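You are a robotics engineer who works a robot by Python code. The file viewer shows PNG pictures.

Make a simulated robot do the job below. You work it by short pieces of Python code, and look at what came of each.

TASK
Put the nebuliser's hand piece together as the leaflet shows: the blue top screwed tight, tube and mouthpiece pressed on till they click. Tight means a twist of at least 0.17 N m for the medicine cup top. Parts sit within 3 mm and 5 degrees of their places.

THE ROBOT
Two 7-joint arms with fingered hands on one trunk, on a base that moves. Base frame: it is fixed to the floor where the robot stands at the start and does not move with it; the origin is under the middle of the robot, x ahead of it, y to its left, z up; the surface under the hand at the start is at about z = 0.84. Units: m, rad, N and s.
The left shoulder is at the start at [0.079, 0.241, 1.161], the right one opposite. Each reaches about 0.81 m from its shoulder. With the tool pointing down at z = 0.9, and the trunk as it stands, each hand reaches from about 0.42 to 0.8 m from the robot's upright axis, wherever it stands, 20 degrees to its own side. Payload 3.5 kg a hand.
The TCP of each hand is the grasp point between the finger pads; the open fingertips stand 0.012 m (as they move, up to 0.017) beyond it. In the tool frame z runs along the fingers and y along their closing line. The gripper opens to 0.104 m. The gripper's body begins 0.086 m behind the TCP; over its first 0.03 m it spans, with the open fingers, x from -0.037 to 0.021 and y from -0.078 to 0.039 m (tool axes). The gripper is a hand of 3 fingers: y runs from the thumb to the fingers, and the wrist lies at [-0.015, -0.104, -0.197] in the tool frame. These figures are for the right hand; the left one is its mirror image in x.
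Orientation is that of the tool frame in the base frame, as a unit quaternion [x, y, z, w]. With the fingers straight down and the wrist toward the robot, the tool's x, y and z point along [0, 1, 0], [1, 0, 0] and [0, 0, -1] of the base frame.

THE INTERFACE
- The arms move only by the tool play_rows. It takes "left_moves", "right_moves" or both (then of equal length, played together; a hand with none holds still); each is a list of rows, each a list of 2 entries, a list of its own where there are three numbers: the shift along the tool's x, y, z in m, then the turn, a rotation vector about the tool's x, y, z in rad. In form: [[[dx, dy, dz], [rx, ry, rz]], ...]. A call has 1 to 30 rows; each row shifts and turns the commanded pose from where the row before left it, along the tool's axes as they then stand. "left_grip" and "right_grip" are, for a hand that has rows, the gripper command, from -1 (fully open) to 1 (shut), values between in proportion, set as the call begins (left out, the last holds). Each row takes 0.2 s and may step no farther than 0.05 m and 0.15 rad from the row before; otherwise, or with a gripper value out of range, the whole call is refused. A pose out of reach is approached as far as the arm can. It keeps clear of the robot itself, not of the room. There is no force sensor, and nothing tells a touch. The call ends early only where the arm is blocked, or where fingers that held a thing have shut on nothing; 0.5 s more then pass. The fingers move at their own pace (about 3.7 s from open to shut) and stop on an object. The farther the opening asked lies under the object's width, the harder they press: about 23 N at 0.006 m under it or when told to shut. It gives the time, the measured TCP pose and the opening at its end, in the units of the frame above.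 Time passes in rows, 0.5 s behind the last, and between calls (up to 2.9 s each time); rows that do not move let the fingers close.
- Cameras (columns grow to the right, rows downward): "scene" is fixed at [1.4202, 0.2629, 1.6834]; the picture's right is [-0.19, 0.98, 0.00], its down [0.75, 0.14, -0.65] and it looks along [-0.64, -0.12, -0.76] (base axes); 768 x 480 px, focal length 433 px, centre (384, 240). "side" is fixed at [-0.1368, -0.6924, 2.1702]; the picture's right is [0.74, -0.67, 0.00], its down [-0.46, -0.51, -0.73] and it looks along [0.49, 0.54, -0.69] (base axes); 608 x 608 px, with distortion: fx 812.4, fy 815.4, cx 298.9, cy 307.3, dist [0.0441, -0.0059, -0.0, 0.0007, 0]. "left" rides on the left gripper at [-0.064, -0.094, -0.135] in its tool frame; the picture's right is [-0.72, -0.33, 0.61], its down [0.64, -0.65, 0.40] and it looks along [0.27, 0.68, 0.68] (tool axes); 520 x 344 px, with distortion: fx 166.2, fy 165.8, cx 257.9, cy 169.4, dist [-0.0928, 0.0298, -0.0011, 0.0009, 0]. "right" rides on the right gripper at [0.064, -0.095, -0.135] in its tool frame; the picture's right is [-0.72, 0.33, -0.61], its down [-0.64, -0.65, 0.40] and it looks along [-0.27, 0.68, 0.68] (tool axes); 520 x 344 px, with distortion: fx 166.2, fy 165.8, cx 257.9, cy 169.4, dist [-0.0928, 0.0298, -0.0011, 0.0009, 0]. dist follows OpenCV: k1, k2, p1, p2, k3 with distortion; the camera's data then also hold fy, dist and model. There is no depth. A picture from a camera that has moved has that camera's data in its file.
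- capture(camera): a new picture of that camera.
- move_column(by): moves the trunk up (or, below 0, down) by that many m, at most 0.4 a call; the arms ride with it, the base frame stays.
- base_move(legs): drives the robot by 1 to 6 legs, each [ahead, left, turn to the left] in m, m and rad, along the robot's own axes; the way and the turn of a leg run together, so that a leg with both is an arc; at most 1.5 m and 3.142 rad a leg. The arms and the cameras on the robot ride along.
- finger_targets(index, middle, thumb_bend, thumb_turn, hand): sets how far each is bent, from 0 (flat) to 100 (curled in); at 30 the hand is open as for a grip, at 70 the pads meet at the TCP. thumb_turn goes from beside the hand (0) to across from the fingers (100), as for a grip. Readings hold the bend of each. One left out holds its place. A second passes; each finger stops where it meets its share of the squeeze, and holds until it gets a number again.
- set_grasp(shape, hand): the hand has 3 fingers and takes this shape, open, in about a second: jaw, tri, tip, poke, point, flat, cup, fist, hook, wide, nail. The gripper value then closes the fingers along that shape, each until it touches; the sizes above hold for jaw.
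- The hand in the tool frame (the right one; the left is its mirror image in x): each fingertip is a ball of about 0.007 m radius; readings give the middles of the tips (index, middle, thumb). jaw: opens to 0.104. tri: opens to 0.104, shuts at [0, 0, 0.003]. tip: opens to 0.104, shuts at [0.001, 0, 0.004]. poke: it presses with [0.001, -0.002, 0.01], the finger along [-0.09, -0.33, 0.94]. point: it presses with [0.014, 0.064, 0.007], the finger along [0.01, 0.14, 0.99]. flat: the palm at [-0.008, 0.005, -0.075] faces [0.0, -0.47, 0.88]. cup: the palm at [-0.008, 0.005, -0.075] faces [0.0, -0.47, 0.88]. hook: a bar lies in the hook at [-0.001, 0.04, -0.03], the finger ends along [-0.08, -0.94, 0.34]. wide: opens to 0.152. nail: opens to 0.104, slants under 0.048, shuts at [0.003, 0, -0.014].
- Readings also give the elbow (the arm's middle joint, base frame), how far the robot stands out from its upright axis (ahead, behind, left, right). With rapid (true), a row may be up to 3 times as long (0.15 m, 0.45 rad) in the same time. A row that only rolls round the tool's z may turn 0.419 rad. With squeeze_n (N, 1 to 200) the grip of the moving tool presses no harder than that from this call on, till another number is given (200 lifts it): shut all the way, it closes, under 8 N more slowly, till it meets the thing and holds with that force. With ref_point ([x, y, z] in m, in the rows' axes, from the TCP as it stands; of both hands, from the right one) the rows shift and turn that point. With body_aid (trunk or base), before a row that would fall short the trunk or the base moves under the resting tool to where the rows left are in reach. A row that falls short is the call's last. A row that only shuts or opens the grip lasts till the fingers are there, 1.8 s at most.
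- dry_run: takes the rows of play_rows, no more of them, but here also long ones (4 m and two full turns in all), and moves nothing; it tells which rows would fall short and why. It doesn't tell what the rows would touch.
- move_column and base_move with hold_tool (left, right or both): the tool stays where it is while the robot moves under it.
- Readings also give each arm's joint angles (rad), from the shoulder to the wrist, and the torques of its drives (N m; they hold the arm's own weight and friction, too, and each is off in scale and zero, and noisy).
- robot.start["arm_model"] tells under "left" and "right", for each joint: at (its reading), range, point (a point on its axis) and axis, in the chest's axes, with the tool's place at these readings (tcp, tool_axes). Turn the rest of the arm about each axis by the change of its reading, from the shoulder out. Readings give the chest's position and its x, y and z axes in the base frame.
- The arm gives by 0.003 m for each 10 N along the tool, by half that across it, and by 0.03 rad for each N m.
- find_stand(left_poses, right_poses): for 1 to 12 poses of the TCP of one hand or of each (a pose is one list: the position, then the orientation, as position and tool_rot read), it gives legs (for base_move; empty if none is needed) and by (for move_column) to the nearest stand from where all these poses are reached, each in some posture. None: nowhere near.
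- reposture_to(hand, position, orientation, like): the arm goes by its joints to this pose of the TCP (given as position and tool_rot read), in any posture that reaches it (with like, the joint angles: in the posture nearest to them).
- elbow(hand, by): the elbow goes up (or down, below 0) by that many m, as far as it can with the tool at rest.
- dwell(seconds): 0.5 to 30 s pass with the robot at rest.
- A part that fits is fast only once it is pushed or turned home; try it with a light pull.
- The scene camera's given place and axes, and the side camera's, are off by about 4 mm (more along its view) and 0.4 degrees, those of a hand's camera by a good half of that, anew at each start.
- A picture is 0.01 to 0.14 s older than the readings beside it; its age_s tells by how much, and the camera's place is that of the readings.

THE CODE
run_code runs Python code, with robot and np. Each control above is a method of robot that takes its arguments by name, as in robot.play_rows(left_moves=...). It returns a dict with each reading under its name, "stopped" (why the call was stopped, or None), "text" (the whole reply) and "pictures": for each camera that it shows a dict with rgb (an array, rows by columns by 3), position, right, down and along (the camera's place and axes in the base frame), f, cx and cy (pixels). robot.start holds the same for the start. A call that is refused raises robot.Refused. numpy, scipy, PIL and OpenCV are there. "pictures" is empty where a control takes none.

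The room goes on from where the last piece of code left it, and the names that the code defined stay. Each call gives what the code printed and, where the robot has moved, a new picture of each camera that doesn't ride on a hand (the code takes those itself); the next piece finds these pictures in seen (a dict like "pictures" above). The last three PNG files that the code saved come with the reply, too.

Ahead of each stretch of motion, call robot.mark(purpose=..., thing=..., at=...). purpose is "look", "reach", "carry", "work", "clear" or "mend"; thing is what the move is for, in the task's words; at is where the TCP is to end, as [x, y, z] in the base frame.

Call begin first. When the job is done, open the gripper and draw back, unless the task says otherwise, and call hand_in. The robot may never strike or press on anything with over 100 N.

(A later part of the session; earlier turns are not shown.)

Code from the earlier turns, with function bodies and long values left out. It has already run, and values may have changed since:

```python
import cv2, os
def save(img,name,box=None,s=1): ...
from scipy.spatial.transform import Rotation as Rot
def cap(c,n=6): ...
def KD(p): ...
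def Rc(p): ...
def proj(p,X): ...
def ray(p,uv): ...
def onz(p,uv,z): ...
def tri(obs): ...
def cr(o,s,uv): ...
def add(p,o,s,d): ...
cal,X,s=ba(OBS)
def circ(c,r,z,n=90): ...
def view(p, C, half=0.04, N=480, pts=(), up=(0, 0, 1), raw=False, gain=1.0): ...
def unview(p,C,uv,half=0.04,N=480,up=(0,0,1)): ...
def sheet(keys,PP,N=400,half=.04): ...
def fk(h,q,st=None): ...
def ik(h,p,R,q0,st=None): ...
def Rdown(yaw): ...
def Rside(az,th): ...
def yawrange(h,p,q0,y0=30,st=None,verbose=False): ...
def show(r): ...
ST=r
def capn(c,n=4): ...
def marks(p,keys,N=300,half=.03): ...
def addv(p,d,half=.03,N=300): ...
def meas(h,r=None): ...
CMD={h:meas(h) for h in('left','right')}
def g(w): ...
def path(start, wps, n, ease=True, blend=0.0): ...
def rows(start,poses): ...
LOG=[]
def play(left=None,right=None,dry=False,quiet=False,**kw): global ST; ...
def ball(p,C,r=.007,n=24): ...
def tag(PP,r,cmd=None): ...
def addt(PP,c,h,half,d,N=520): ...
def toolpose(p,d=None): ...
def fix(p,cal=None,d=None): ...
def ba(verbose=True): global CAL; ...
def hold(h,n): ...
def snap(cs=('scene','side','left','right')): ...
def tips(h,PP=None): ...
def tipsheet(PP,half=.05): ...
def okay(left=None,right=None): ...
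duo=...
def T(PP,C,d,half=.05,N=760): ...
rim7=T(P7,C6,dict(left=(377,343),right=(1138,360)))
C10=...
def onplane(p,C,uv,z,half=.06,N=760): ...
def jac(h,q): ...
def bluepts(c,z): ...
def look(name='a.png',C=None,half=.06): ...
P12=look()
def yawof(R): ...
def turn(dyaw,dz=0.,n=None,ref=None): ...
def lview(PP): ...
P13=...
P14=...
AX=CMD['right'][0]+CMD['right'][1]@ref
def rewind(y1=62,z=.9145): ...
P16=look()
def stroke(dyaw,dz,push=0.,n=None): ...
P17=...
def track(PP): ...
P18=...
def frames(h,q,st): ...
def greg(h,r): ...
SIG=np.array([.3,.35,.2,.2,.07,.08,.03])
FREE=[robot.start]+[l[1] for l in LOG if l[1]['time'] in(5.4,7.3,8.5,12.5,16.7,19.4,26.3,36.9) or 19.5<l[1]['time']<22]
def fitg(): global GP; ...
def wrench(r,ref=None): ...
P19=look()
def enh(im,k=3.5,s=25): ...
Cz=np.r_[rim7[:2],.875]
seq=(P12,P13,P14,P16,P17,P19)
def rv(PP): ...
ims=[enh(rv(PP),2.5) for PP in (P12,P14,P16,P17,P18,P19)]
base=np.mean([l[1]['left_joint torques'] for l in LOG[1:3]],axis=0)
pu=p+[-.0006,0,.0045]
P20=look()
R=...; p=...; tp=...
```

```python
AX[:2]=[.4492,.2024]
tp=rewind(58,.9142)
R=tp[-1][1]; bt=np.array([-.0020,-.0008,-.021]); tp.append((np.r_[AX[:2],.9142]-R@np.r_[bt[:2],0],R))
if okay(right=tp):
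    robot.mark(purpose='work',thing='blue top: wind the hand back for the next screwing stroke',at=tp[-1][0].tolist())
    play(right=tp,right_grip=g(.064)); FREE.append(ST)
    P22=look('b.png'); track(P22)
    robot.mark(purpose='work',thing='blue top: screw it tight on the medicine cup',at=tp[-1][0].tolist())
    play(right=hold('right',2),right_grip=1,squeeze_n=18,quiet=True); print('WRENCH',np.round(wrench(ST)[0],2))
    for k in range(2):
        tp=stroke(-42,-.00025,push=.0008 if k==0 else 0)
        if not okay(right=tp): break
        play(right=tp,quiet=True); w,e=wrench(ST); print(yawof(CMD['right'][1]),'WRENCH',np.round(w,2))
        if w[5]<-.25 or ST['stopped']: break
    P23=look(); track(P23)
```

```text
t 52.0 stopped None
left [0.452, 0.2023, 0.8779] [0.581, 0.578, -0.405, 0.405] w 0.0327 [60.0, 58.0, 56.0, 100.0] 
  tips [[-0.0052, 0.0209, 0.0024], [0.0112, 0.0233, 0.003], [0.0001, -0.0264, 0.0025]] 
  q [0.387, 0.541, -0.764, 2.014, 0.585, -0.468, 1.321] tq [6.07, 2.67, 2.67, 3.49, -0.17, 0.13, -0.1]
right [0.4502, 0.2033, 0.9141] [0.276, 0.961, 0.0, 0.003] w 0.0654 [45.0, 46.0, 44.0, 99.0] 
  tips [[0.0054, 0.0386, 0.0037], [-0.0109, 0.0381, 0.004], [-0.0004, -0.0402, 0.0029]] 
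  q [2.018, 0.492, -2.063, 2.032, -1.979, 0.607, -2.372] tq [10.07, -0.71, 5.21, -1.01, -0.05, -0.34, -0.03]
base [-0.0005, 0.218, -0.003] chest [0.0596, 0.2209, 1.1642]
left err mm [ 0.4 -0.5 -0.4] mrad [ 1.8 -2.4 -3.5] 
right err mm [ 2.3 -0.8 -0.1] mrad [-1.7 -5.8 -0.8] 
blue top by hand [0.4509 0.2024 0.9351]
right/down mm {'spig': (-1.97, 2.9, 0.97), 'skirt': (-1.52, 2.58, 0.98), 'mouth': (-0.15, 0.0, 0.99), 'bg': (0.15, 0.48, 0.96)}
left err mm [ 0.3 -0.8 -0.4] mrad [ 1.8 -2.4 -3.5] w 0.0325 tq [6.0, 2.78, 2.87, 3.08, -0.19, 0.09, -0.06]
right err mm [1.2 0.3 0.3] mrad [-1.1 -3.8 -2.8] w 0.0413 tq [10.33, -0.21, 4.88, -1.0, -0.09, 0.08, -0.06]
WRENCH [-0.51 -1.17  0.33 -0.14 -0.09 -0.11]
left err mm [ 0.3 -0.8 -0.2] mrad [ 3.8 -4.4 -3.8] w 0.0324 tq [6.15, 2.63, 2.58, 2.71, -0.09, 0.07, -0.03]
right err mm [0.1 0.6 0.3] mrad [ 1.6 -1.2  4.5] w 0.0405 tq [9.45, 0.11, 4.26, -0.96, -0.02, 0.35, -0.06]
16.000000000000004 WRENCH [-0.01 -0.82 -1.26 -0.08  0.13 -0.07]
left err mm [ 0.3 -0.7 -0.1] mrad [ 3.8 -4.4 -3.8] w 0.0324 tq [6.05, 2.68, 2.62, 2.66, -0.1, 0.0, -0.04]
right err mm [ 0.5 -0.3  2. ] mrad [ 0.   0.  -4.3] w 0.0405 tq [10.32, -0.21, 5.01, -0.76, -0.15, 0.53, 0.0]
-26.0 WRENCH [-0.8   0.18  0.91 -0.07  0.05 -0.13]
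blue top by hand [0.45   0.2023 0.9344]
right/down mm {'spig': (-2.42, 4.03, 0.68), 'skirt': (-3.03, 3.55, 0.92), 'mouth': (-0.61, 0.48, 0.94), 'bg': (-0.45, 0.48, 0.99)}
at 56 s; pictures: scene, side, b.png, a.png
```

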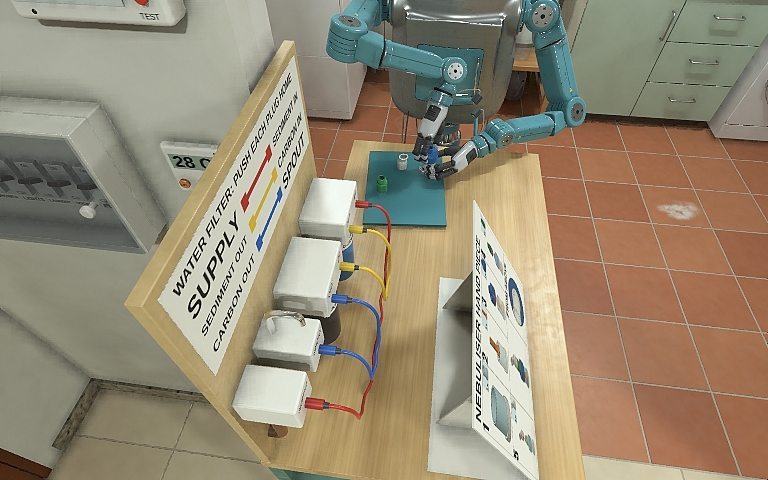

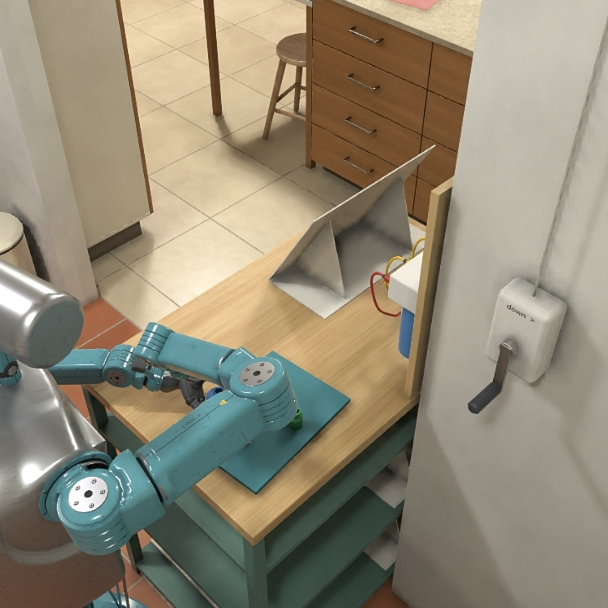

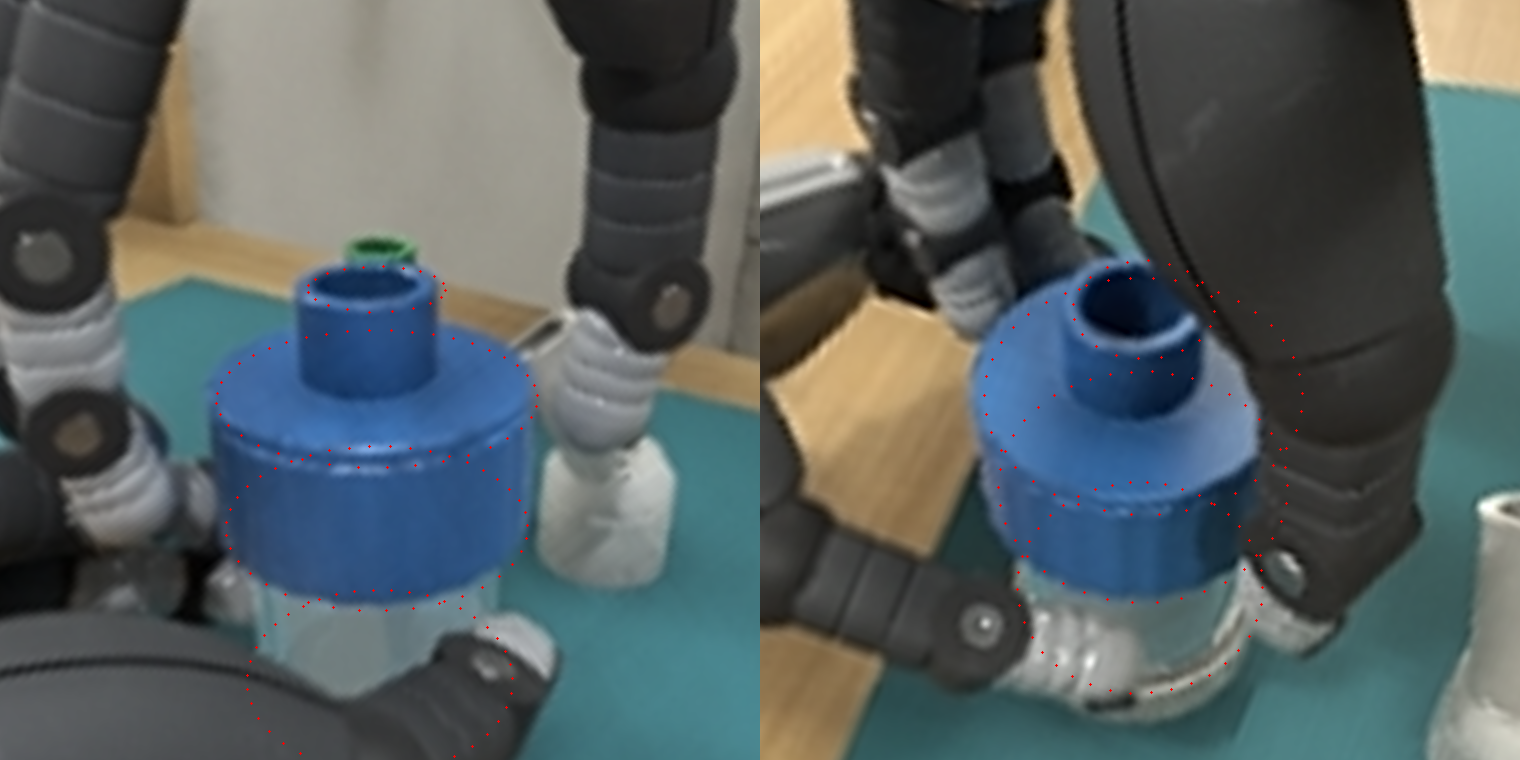

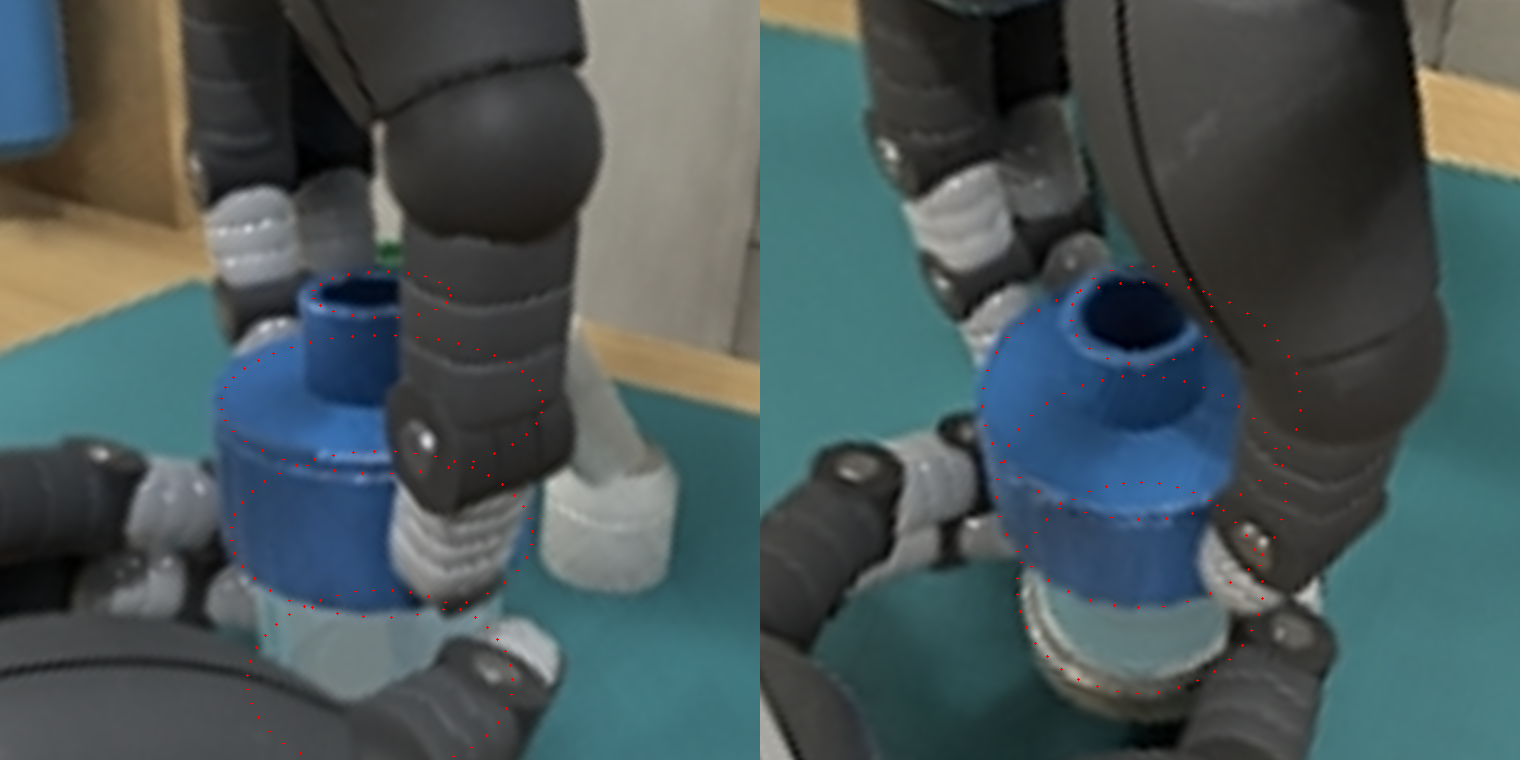

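```python
for k in range(4):
    tp=stroke(-25,-.00025)
    if not okay(right=tp): break
    play(right=tp,quiet=True); w,e=wrench(ST); print(yawof(CMD['right'][1]),'WRENCH',np.round(w,2))
    if w[5]<-.22 or ST['stopped']: break
P24=look(); track(P24)
```

```text
left err mm [ 0.5 -0.6  0. ] mrad [ 2.6 -3.2 -4.6] w 0.0324 tq [5.71, 3.12, 2.29, 3.38, -0.07, 0.06, -0.05]
right err mm [2.3 1.2 1.3] mrad [-1.2 -2.6  0.1] w 0.0405 tq [10.2, -0.1, 4.55, -1.45, -0.15, 0.35, 0.03]
-51.0 WRENCH [ 0.55  1.27 -0.91 -0.09  0.08 -0.15]
left err mm [0.7 0.3 0.7] mrad [ 2.6 -3.2 -4.6] w 0.0324 tq [5.98, 2.68, 1.88, 3.1, 0.07, 0.1, -0.08]
right err mm [2.4 0.7 1.5] mrad [-3.7 -2.5 -3.8] w 0.0401 tq [10.86, -0.42, 4.05, -1.21, -0.3, 0.3, 0.02]
-76.0 WRENCH [ 2.03  0.75 -1.99 -0.07  0.06 -0.07]
left err mm [0.6 1.5 1.6] mrad [ 2.6 -3.2 -4.6] w 0.0322 tq [5.73, 2.47, 1.54, 3.47, 0.09, 0.09, -0.09]
right err mm [2.2 1.4 1.4] mrad [-4.4 -3.6 -0.4] w 0.0401 tq [12.46, 0.21, 4.62, -1.01, -0.21, 0.45, 0.06]
-101.0 WRENCH [ 1.41  0.9   1.52  0.08 -0.05 -0.05]
left err mm [0.3 1.2 1.6] mrad [  2.6  -4.2 -10.9] w 0.0321 tq [5.91, 2.71, 1.57, 3.45, 0.09, 0.09, 0.0]
right err mm [2.2 1.  0.7] mrad [0.6 1.9 8.2] w 0.0397 tq [12.71, -0.66, 3.95, -1.68, 0.07, 0.36, 0.17]
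-126.0 WRENCH [ 1.98  1.35  0.75 -0.06  0.06 -0.27]
blue top by hand [0.451  0.2026 0.9327]
right/down mm {'spig': (-1.67, 5.65, 0.93), 'skirt': (-1.97, 5.0, 0.97), 'mouth': (0.3, 0.0, 0.82), 'bg': (0.76, 0.48, 0.83)}
at 61 s; pictures: scene, side, a.png
```

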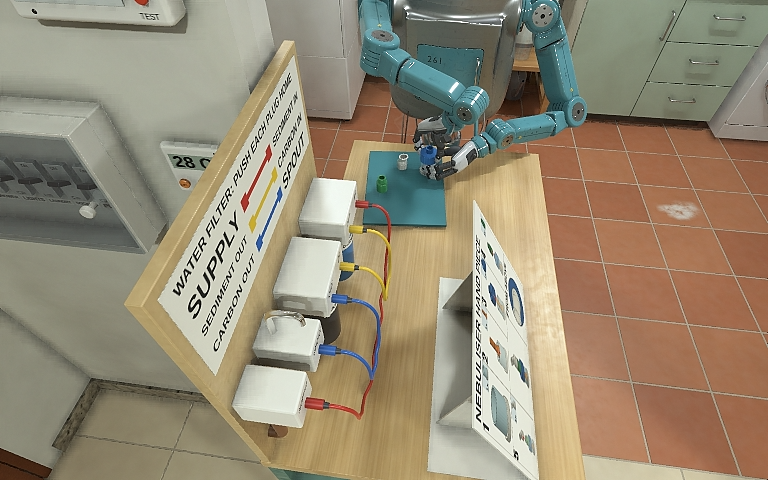

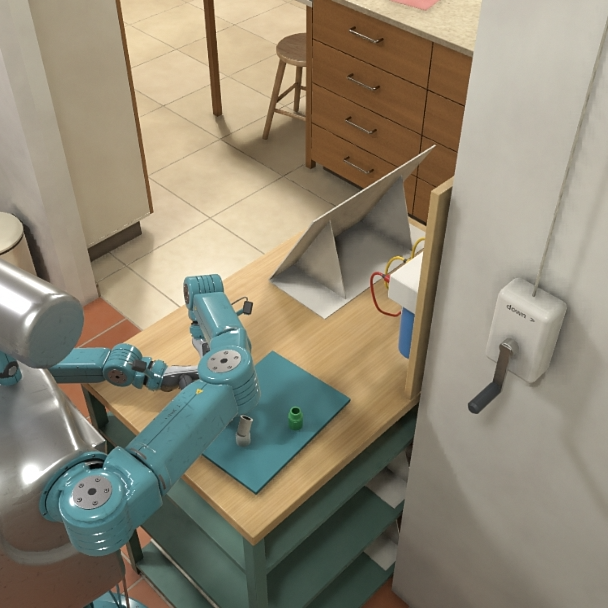

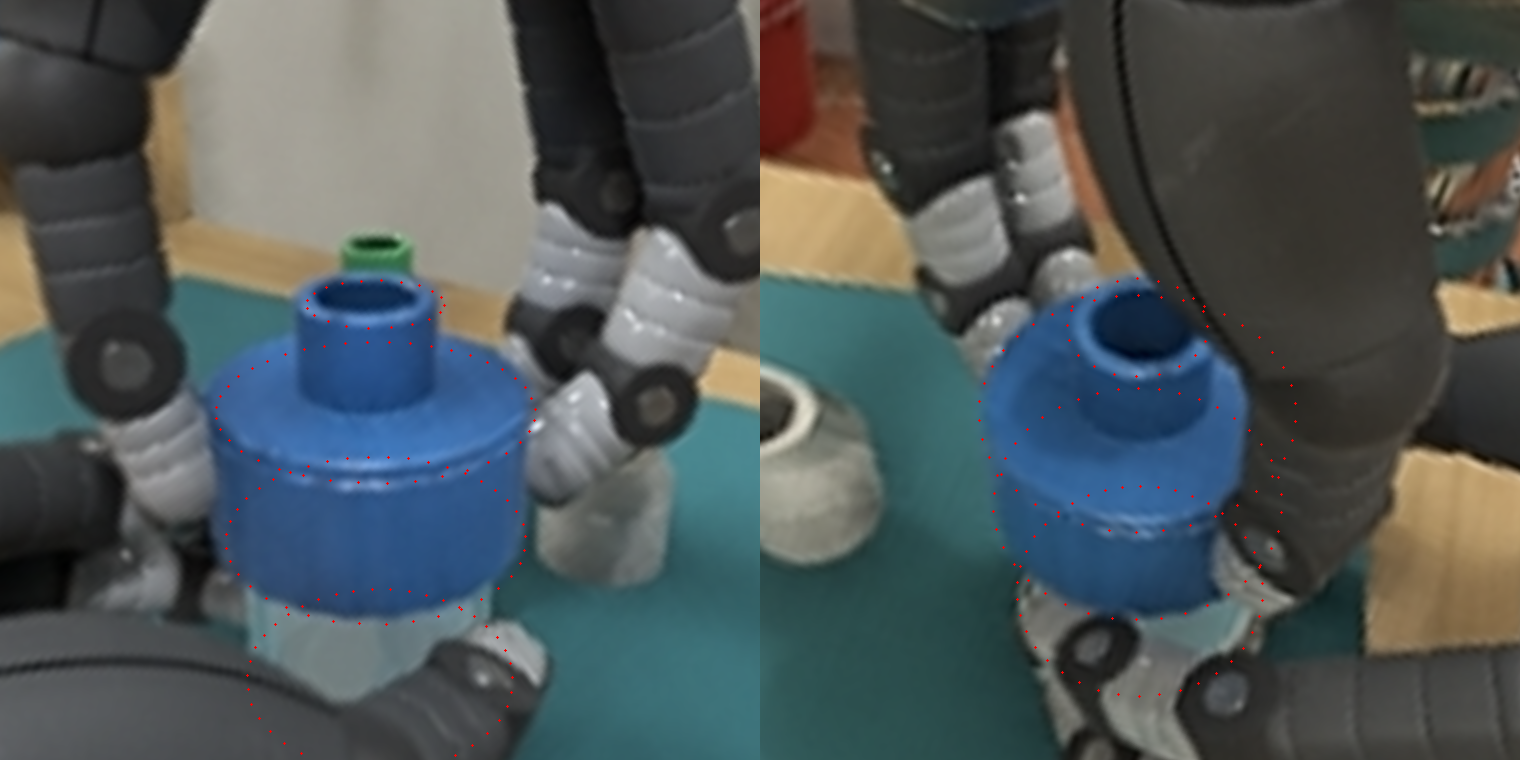

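```python
tp=stroke(-8,0,n=3)
if okay(right=tp):
    play(right=tp)
    rs=[ST,robot.dwell(seconds=.5)]
    for r in rs: print(r['right_joint torques'],r['left_joint torques'],'WRENCH',np.round(wrench(r)[0],2))
    P25=look(); track(P25)
for l in LOG[-7:]:
    print(l[1]['time'],[np.round(Rot.from_matrix(fk(h,l[1][h+'_joint angles'],l[1])[1]@l[0][h][1].T).as_rotvec()*1e3,1) for h in('left','right')])
```

```text
t 61.9 stopped None
left [0.4512, 0.2031, 0.8785] [0.584, 0.575, -0.406, 0.404] w 0.0321 [59.0, 56.0, 58.0, 100.0] 
  tips [[-0.0057, 0.0215, 0.0045], [0.0113, 0.0249, 0.0039], [0.0009, -0.0264, 0.0033]] 
  q [0.401, 0.552, -0.777, 2.011, 0.604, -0.459, 1.312] tq [5.97, 2.92, 1.82, 3.53, 0.11, 0.19, 0.06]
right [0.4516, 0.1997, 0.9129] [0.93, -0.368, -0.001, 0.0] w 0.0398 [56.0, 55.0, 55.0, 100.0] 
  tips [[0.006, 0.0252, 0.0038], [-0.0101, 0.0268, 0.004], [-0.0009, -0.0316, 0.0027]] 
  q [1.724, -0.136, -1.754, 1.021, -1.264, 2.019, 0.367] tq [11.52, 0.85, 3.27, -1.82, 0.13, 0.26, 0.37]
base [-0.0005, 0.218, -0.003] chest [0.0597, 0.221, 1.1641]
left err mm [-0.4  0.3  0.2] mrad [  1.8  -5.  -12.1] 
right err mm [ 1.5 -0.7  1. ] mrad [ 0.7  1.9 14.4] 
[11.52, 0.85, 3.27, -1.82, 0.13, 0.26, 0.37] [5.97, 2.92, 1.82, 3.53, 0.11, 0.19, 0.06] WRENCH [ 1.61 -0.77 -2.11  0.09  0.12 -0.59]
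[12.01, 0.91, 2.96, -1.41, 0.01, 0.36, 0.32] [5.63, 2.34, 2.22, 3.54, 0.05, 0.1, 0.1] WRENCH [ 1.35 -1.23 -1.88  0.06  0.   -0.43]
blue top by hand [0.4505 0.2022 0.9328]
right/down mm {'spig': (-2.27, 5.32, 0.92), 'skirt': (-2.58, 4.84, 0.96), 'mouth': (0.45, -0.97, 0.67), 'bg': (3.03, 1.29, 0.82)}
55.1 [array([ 2. , -4.6, -4.1]), array([ 3.7, -3.3,  1.5])]
56.4 [array([ 1.7, -4.2, -4.5]), array([-0.2,  2.5, -3.2])]
57.4 [array([ 1.9, -3.6, -3.9]), array([-1.2, -0.9,  0.4])]
58.6 [array([ 2.1, -5. , -3. ]), array([-3.1,  0. , -4.4])]
59.7 [array([ 2.7, -3.4, -4.2]), array([-7.3, -1.7, -0.8])]
61.0 [array([  4.6,  -5.3, -10. ]), array([-2.5,  1.6,  8. ])]
61.9 [array([  3.1,  -3.4, -14. ]), array([ 0.2,  0. , 12.9])]
at 62 s; pictures: scene, side, a.png
```

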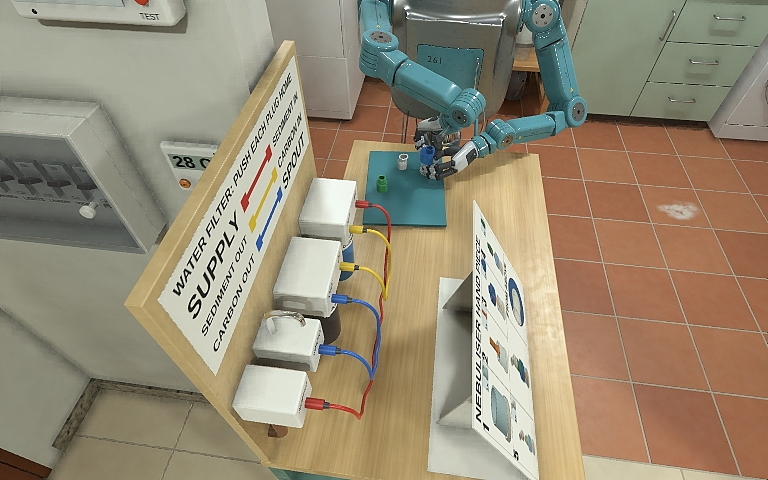

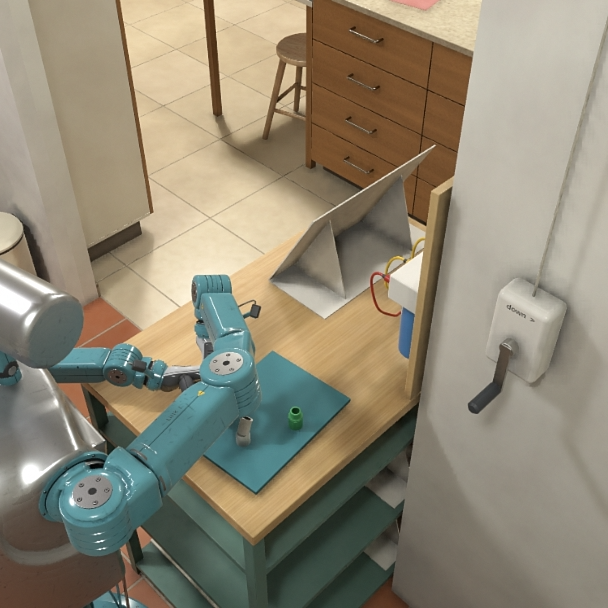

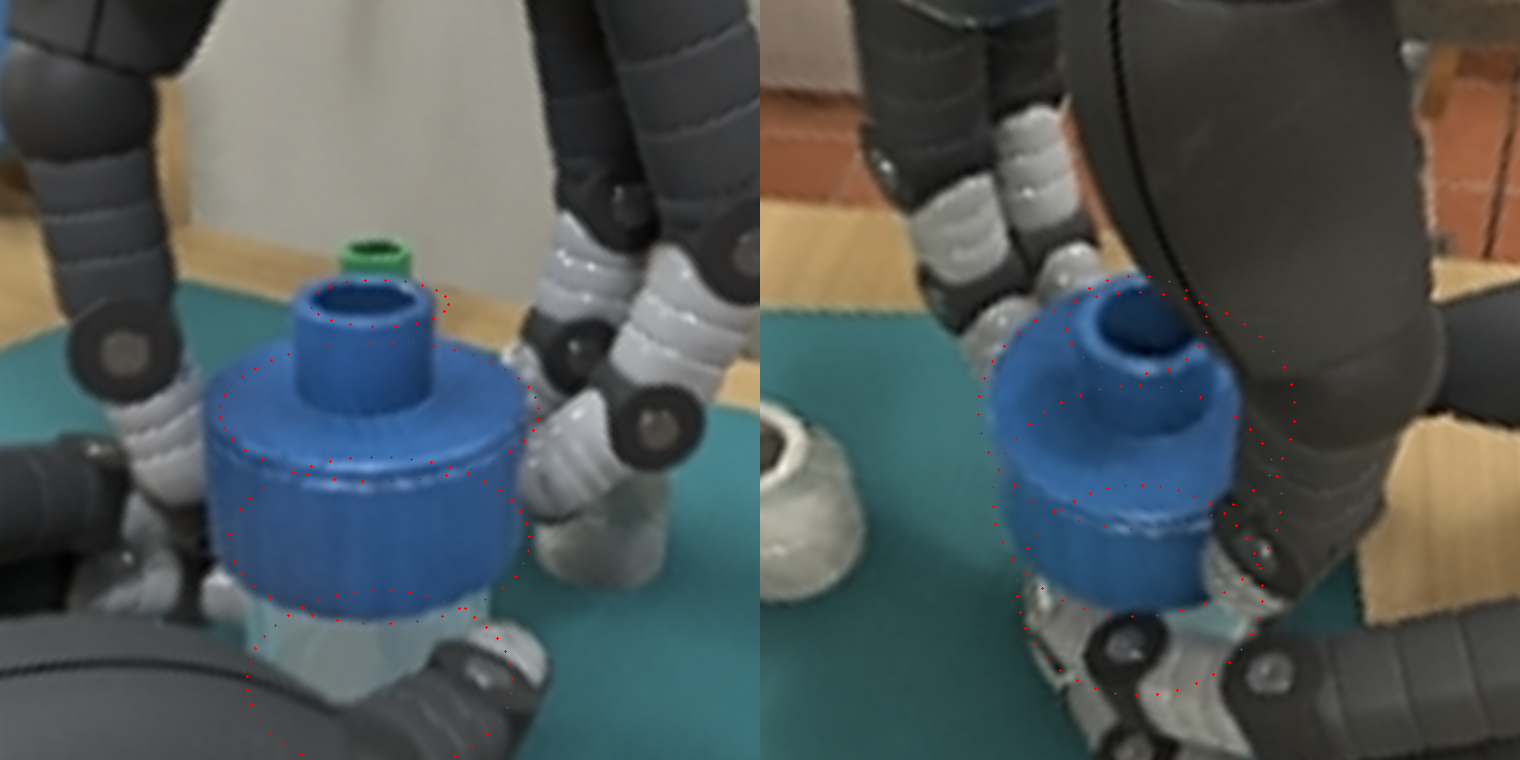

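```python
def withyaw(ps,y0,y1,k0=0,k1=None):
    k1=len(ps) if k1 is None else k1
    return [(p,Rdown(y0+(y1-y0)*np.clip((k+1-k0)/(k1-k0),0,1))) for k,(p,_) in enumerate(ps)]
p,R=CMD['right']; y0=yawof(R)
RG=Rdown(-10); gt=np.array([-.0020,-.0005,0]); pG=np.r_[X['green'][:2],.8725]-RG@gt
tp1=[(p,R)]*3+withyaw(path((p,R),[(p+[0,0,.048],R)],5,ease=False),y0,y0+22,k0=1)
p1=tp1[-1]
tp2=withyaw(path(p1,[(np.r_[pG[:2],.955],RG),(np.r_[pG[:2],.903],RG)],13,blend=.03),y0+22,-10)
if okay(right=tp1+tp2):
    robot.mark(purpose='clear',thing='blue top',at=p1[0].tolist())
    play(right=tp1,right_grip=g(.062),quiet=True); FREE.append(ST)
    P26=snap()
    robot.mark(purpose='reach',thing='green tube',at=pG.tolist())
    play(right=tp2,right_grip=g(.044)); FREE.append(ST)
    P27=snap(); Cg=np.r_[X['green'][:2],.88]
    def greenpts(c,z): return [circ(c,.0105,z,20),circ(c,.0143,z-.015,30),circ(c,.0143,z-.0445,30)]
    save(np.hstack([view(P27[c],Cg,.05,600,greenpts(Cg,X['green'][2])+[ball(P27[c],t) for t in tips('right',P27)]) for c in('left','right','scene')]),'a.png')
    print(toolpose(P27['right'])[0]-CMD['right'][0])
    Cb=np.r_[rim7[:2],.90]; pts=bluepts([.451,.204],.933)+[circ([.451,.204],.024,.862,40)]
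    save(np.vstack([np.hstack([view(PP[c],Cb,.055,600,pts) for c in('left','right','scene')]) for PP in(P26,P27)]),'b.png')
    fitg()
    for r in rs: print(np.round(wrench(r)[0],2))
```

```text
left err mm [-0.6  0.   0.4] mrad [ 1.8 -4.8 -1.9] w 0.0322 tq [5.73, 2.66, 2.29, 3.04, -0.08, 0.12, -0.13]
right err mm [-0.3  1.7  1.6] mrad [-1.5 -7.9 -0.6] w 0.0624 tq [12.07, 0.58, 3.67, -1.57, 0.08, 0.75, -0.1]
t 68.4 stopped None
left [0.4523, 0.2024, 0.8789] [0.581, 0.578, -0.404, 0.406] w 0.0317 [60.0, 58.0, 56.0, 100.0] 
  tips [[-0.0054, 0.0212, 0.0031], [0.0121, 0.0229, 0.0027], [0.0014, -0.0269, 0.0036]] 
  q [0.387, 0.541, -0.766, 2.012, 0.586, -0.464, 1.319] tq [5.43, 3.24, 2.67, 3.26, -0.19, 0.05, -0.09]
right [0.5538, 0.0898, 0.9025] [0.766, 0.643, -0.001, 0.004] w 0.0438 [54.0, 54.0, 53.0, 100.0] 
  tips [[0.0061, 0.0289, 0.004], [-0.0112, 0.0291, 0.0033], [0.0003, -0.0288, 0.0026]] 
  q [1.96, 0.499, -2.061, 1.862, -2.189, 1.183, -1.391] tq [11.44, -0.21, 4.68, -0.94, -0.42, 0.13, -0.08]
base [-0.0005, 0.218, -0.003] chest [0.0595, 0.2196, 1.1656]
left err mm [ 0.7 -0.4  0.6] mrad [ 1.8 -4.8 -1.9] 
right err mm [ 0.8 -0.8 -0.5] mrad [-7.4 -3.6  0.4] 
[ 0.0013 -0.0004 -0.0008]
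[ 1.0515  1.4166  1.4222  0.4272  0.7202  0.0484  0.5851 -0.5007  0.1469 -1.3529 -0.3999 -1.9002  2.3948  1.6623 -2.5507] res [0.2636 0.243  0.1457 0.1797 0.0479 0.0476 0.0284]
[ 1.61 -0.62 -2.15  0.1   0.13 -0.62]
[ 1.35 -1.09 -1.93  0.07  0.01 -0.45]
at 68 s; pictures: scene, side, a.png, b.png
```

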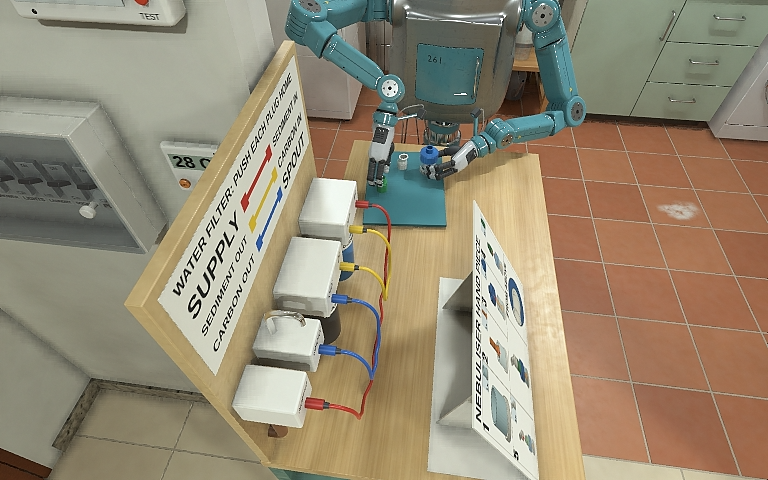

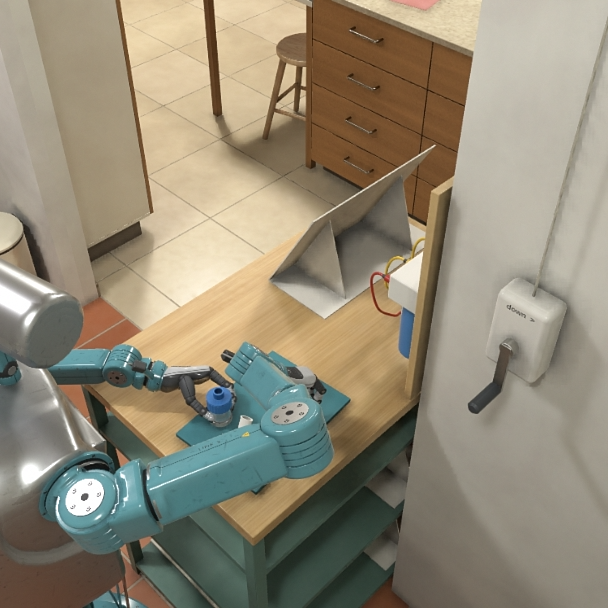

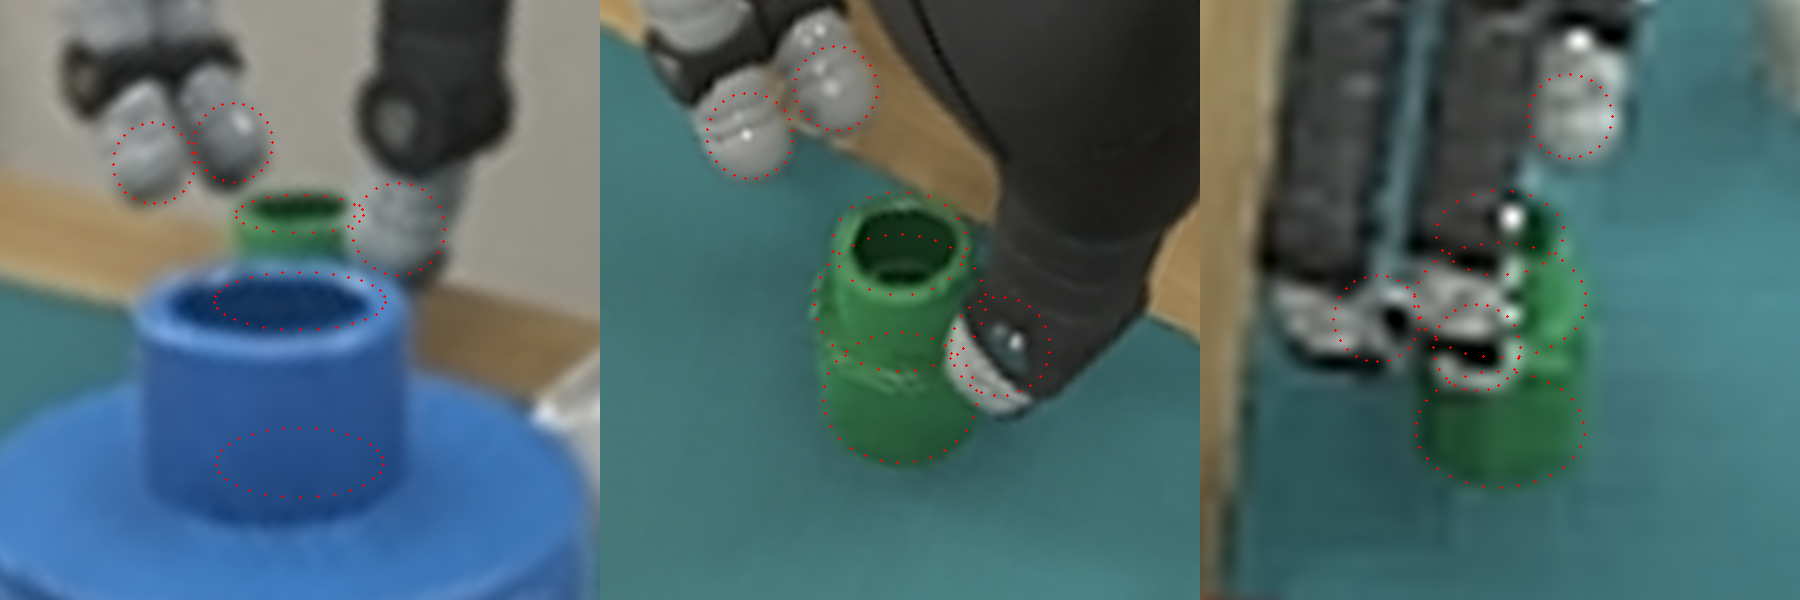

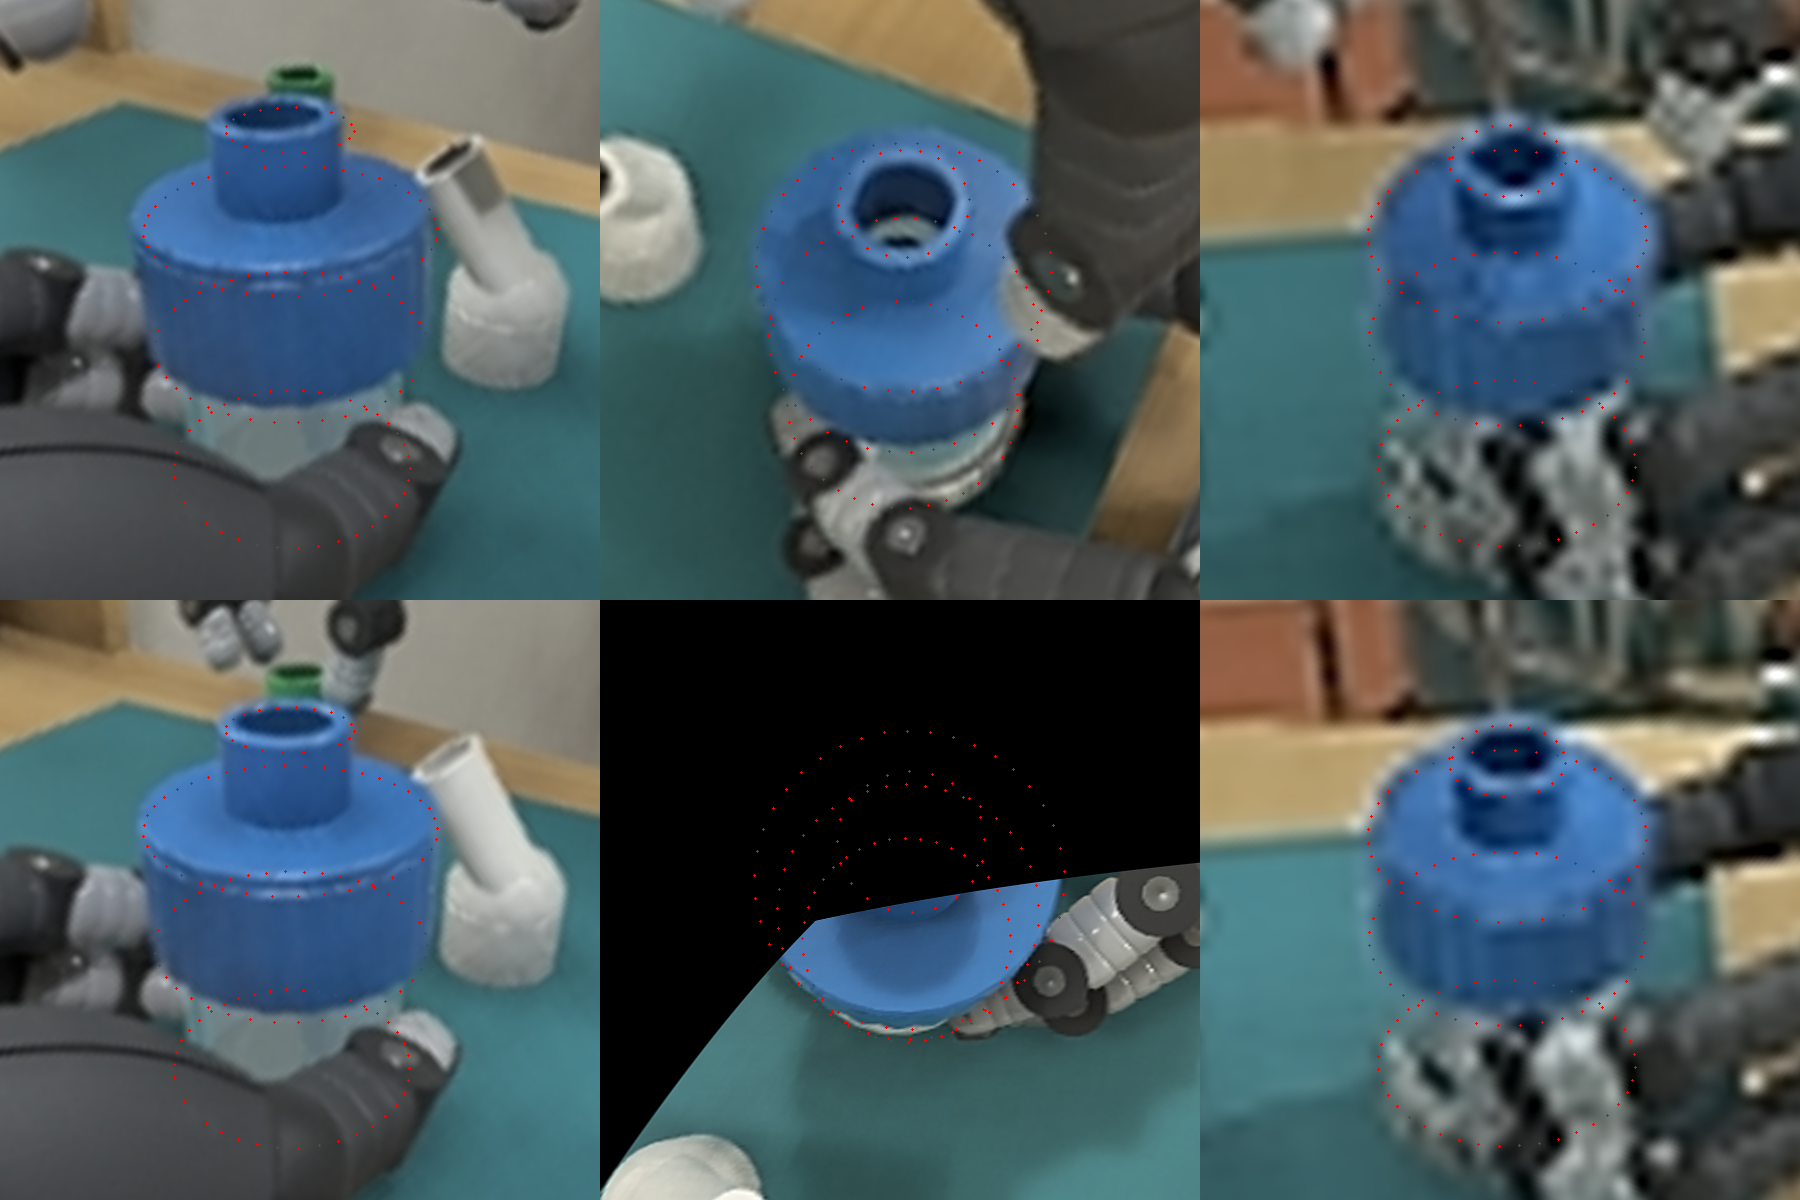

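```python
pG=pG+[-.0011,.0002,.0003]
robot.mark(purpose='reach',thing='green tube',at=pG.tolist())
play(left=hold('left',5),right=path(CMD['right'],[(pG,RG)],5),right_grip=g(.040),squeeze_n=12,quiet=True)
play(right=hold('right',1),right_grip=1,squeeze_n=16)
P28=snap(('left','right'))
save(np.hstack([view(P28[c],Cg,.05,600,greenpts(Cg,X['green'][2])+[ball(P28[c],t) for t in tips('right',P28)]) for c in('left','right')]),'c.png')
t,R=toolpose(P28['right']); gt=R.T@(X['green']-t); print(gt)
if .012<ST['right_grip_width']<.031:
    R3=Rdown(45); SP=np.array([.4512,.2045,.9335]); p1=SP+[0,0,.0445+.008]-R3@gt
    Rp=path(CMD['right'],[(pG+[0,0,.108],RG),(np.r_[p1[:2],pG[2]+.108],R3),(p1,R3)],16,blend=.02)
    Rp=withyaw(Rp,-10,45,2,15)
    if okay(right=Rp):
        robot.mark(purpose='carry',thing='green tube onto the blue top',at=(p1-[0,0,.02]).tolist())
        play(right=Rp); FREE.append(ST)
        P29=snap(); C29=np.r_[SP[:2],.94]
        t,R=toolpose(P29['right']); b=t+R@gt
        pts=greenpts(b,b[2])+bluepts(SP,SP[2])
        save(duo(P29,C29,pts,.06),'a.png'); save(duo(P29,C29,pts,.06,cs=('scene','side')),'b.png'); print(b)
```

```text
left err mm [0.8 0.1 0.1] mrad [-0.2 -2.8 -1.5] w 0.0336 tq [5.88, 2.74, 2.76, 3.52, -0.1, 0.3, -0.1]
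right err mm [ 3.1  1.8 -0.3] mrad [-4.6 -3.9 -2.4] w 0.041 tq [11.47, -0.79, 4.78, -1.26, -0.28, 0.15, -0.1]
t 71.4 stopped None
left [0.4525, 0.2029, 0.8785] [0.581, 0.578, -0.404, 0.406] w 0.0334 [59.0, 58.0, 56.0, 100.0] 
  tips [[-0.006, 0.0208, 0.0039], [0.0109, 0.0235, 0.0042], [-0.0006, -0.0284, 0.003]] 
  q [0.387, 0.543, -0.766, 2.011, 0.586, -0.463, 1.319] tq [5.79, 2.63, 2.36, 3.61, -0.07, 0.14, -0.04]
right [0.5548, 0.0926, 0.8725] [0.767, 0.642, 0.0, 0.003] w 0.022 [64.0, 61.0, 60.0, 100.0] 
  tips [[0.0066, 0.0146, 0.0041], [-0.0114, 0.0173, 0.004], [-0.0002, -0.0193, 0.002]] 
  q [1.895, 0.478, -2.082, 1.834, -2.257, 1.164, -1.346] tq [11.68, -0.36, 4.78, -1.15, -0.36, 0.2, -0.06]
base [-0.0005, 0.218, -0.003] chest [0.0596, 0.2199, 1.1656]
left err mm [0.9 0.1 0.2] mrad [ 1.8 -4.8 -1.9] 
right err mm [ 2.9  1.8 -0.3] mrad [-4.6 -3.9 -2.4] 
[-0.0037 -0.001  -0.023 ]
t 75.9 stopped None
left [0.4526, 0.2029, 0.8785] [0.581, 0.578, -0.404, 0.406] w 0.0334 [59.0, 58.0, 56.0, 100.0] 
  tips [[-0.006, 0.0208, 0.0039], [0.0109, 0.0235, 0.0042], [-0.0006, -0.0284, 0.003]] 
  q [0.387, 0.543, -0.764, 2.014, 0.586, -0.466, 1.319] tq [5.88, 2.5, 2.28, 3.61, -0.07, 0.11, -0.11]
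right [0.4509, 0.2079, 0.9626] [0.384, 0.923, 0.0, 0.001] w 0.0222 [65.0, 62.0, 60.0, 100.0] 
  tips [[0.0058, 0.014, 0.0038], [-0.0108, 0.0174, 0.0027], [0.0015, -0.0195, 0.0029]] 
  q [2.089, 0.49, -1.955, 2.094, -1.983, 0.817, -2.094] tq [10.7, -0.55, 4.8, -1.5, -0.07, -0.23, -0.07]
base [-0.0005, 0.218, -0.003] chest [0.0586, 0.2193, 1.1634]
left err mm [1.  0.1 0.2] mrad [ 1.8 -4.8 -1.9] 
right err mm [ 1.6  0.1 -0.4] mrad [-0.8 -1.8 -3.1] 
[0.4524 0.2045 0.9858]
at 76 s; pictures: scene, side, c.png, a.png, b.png
```

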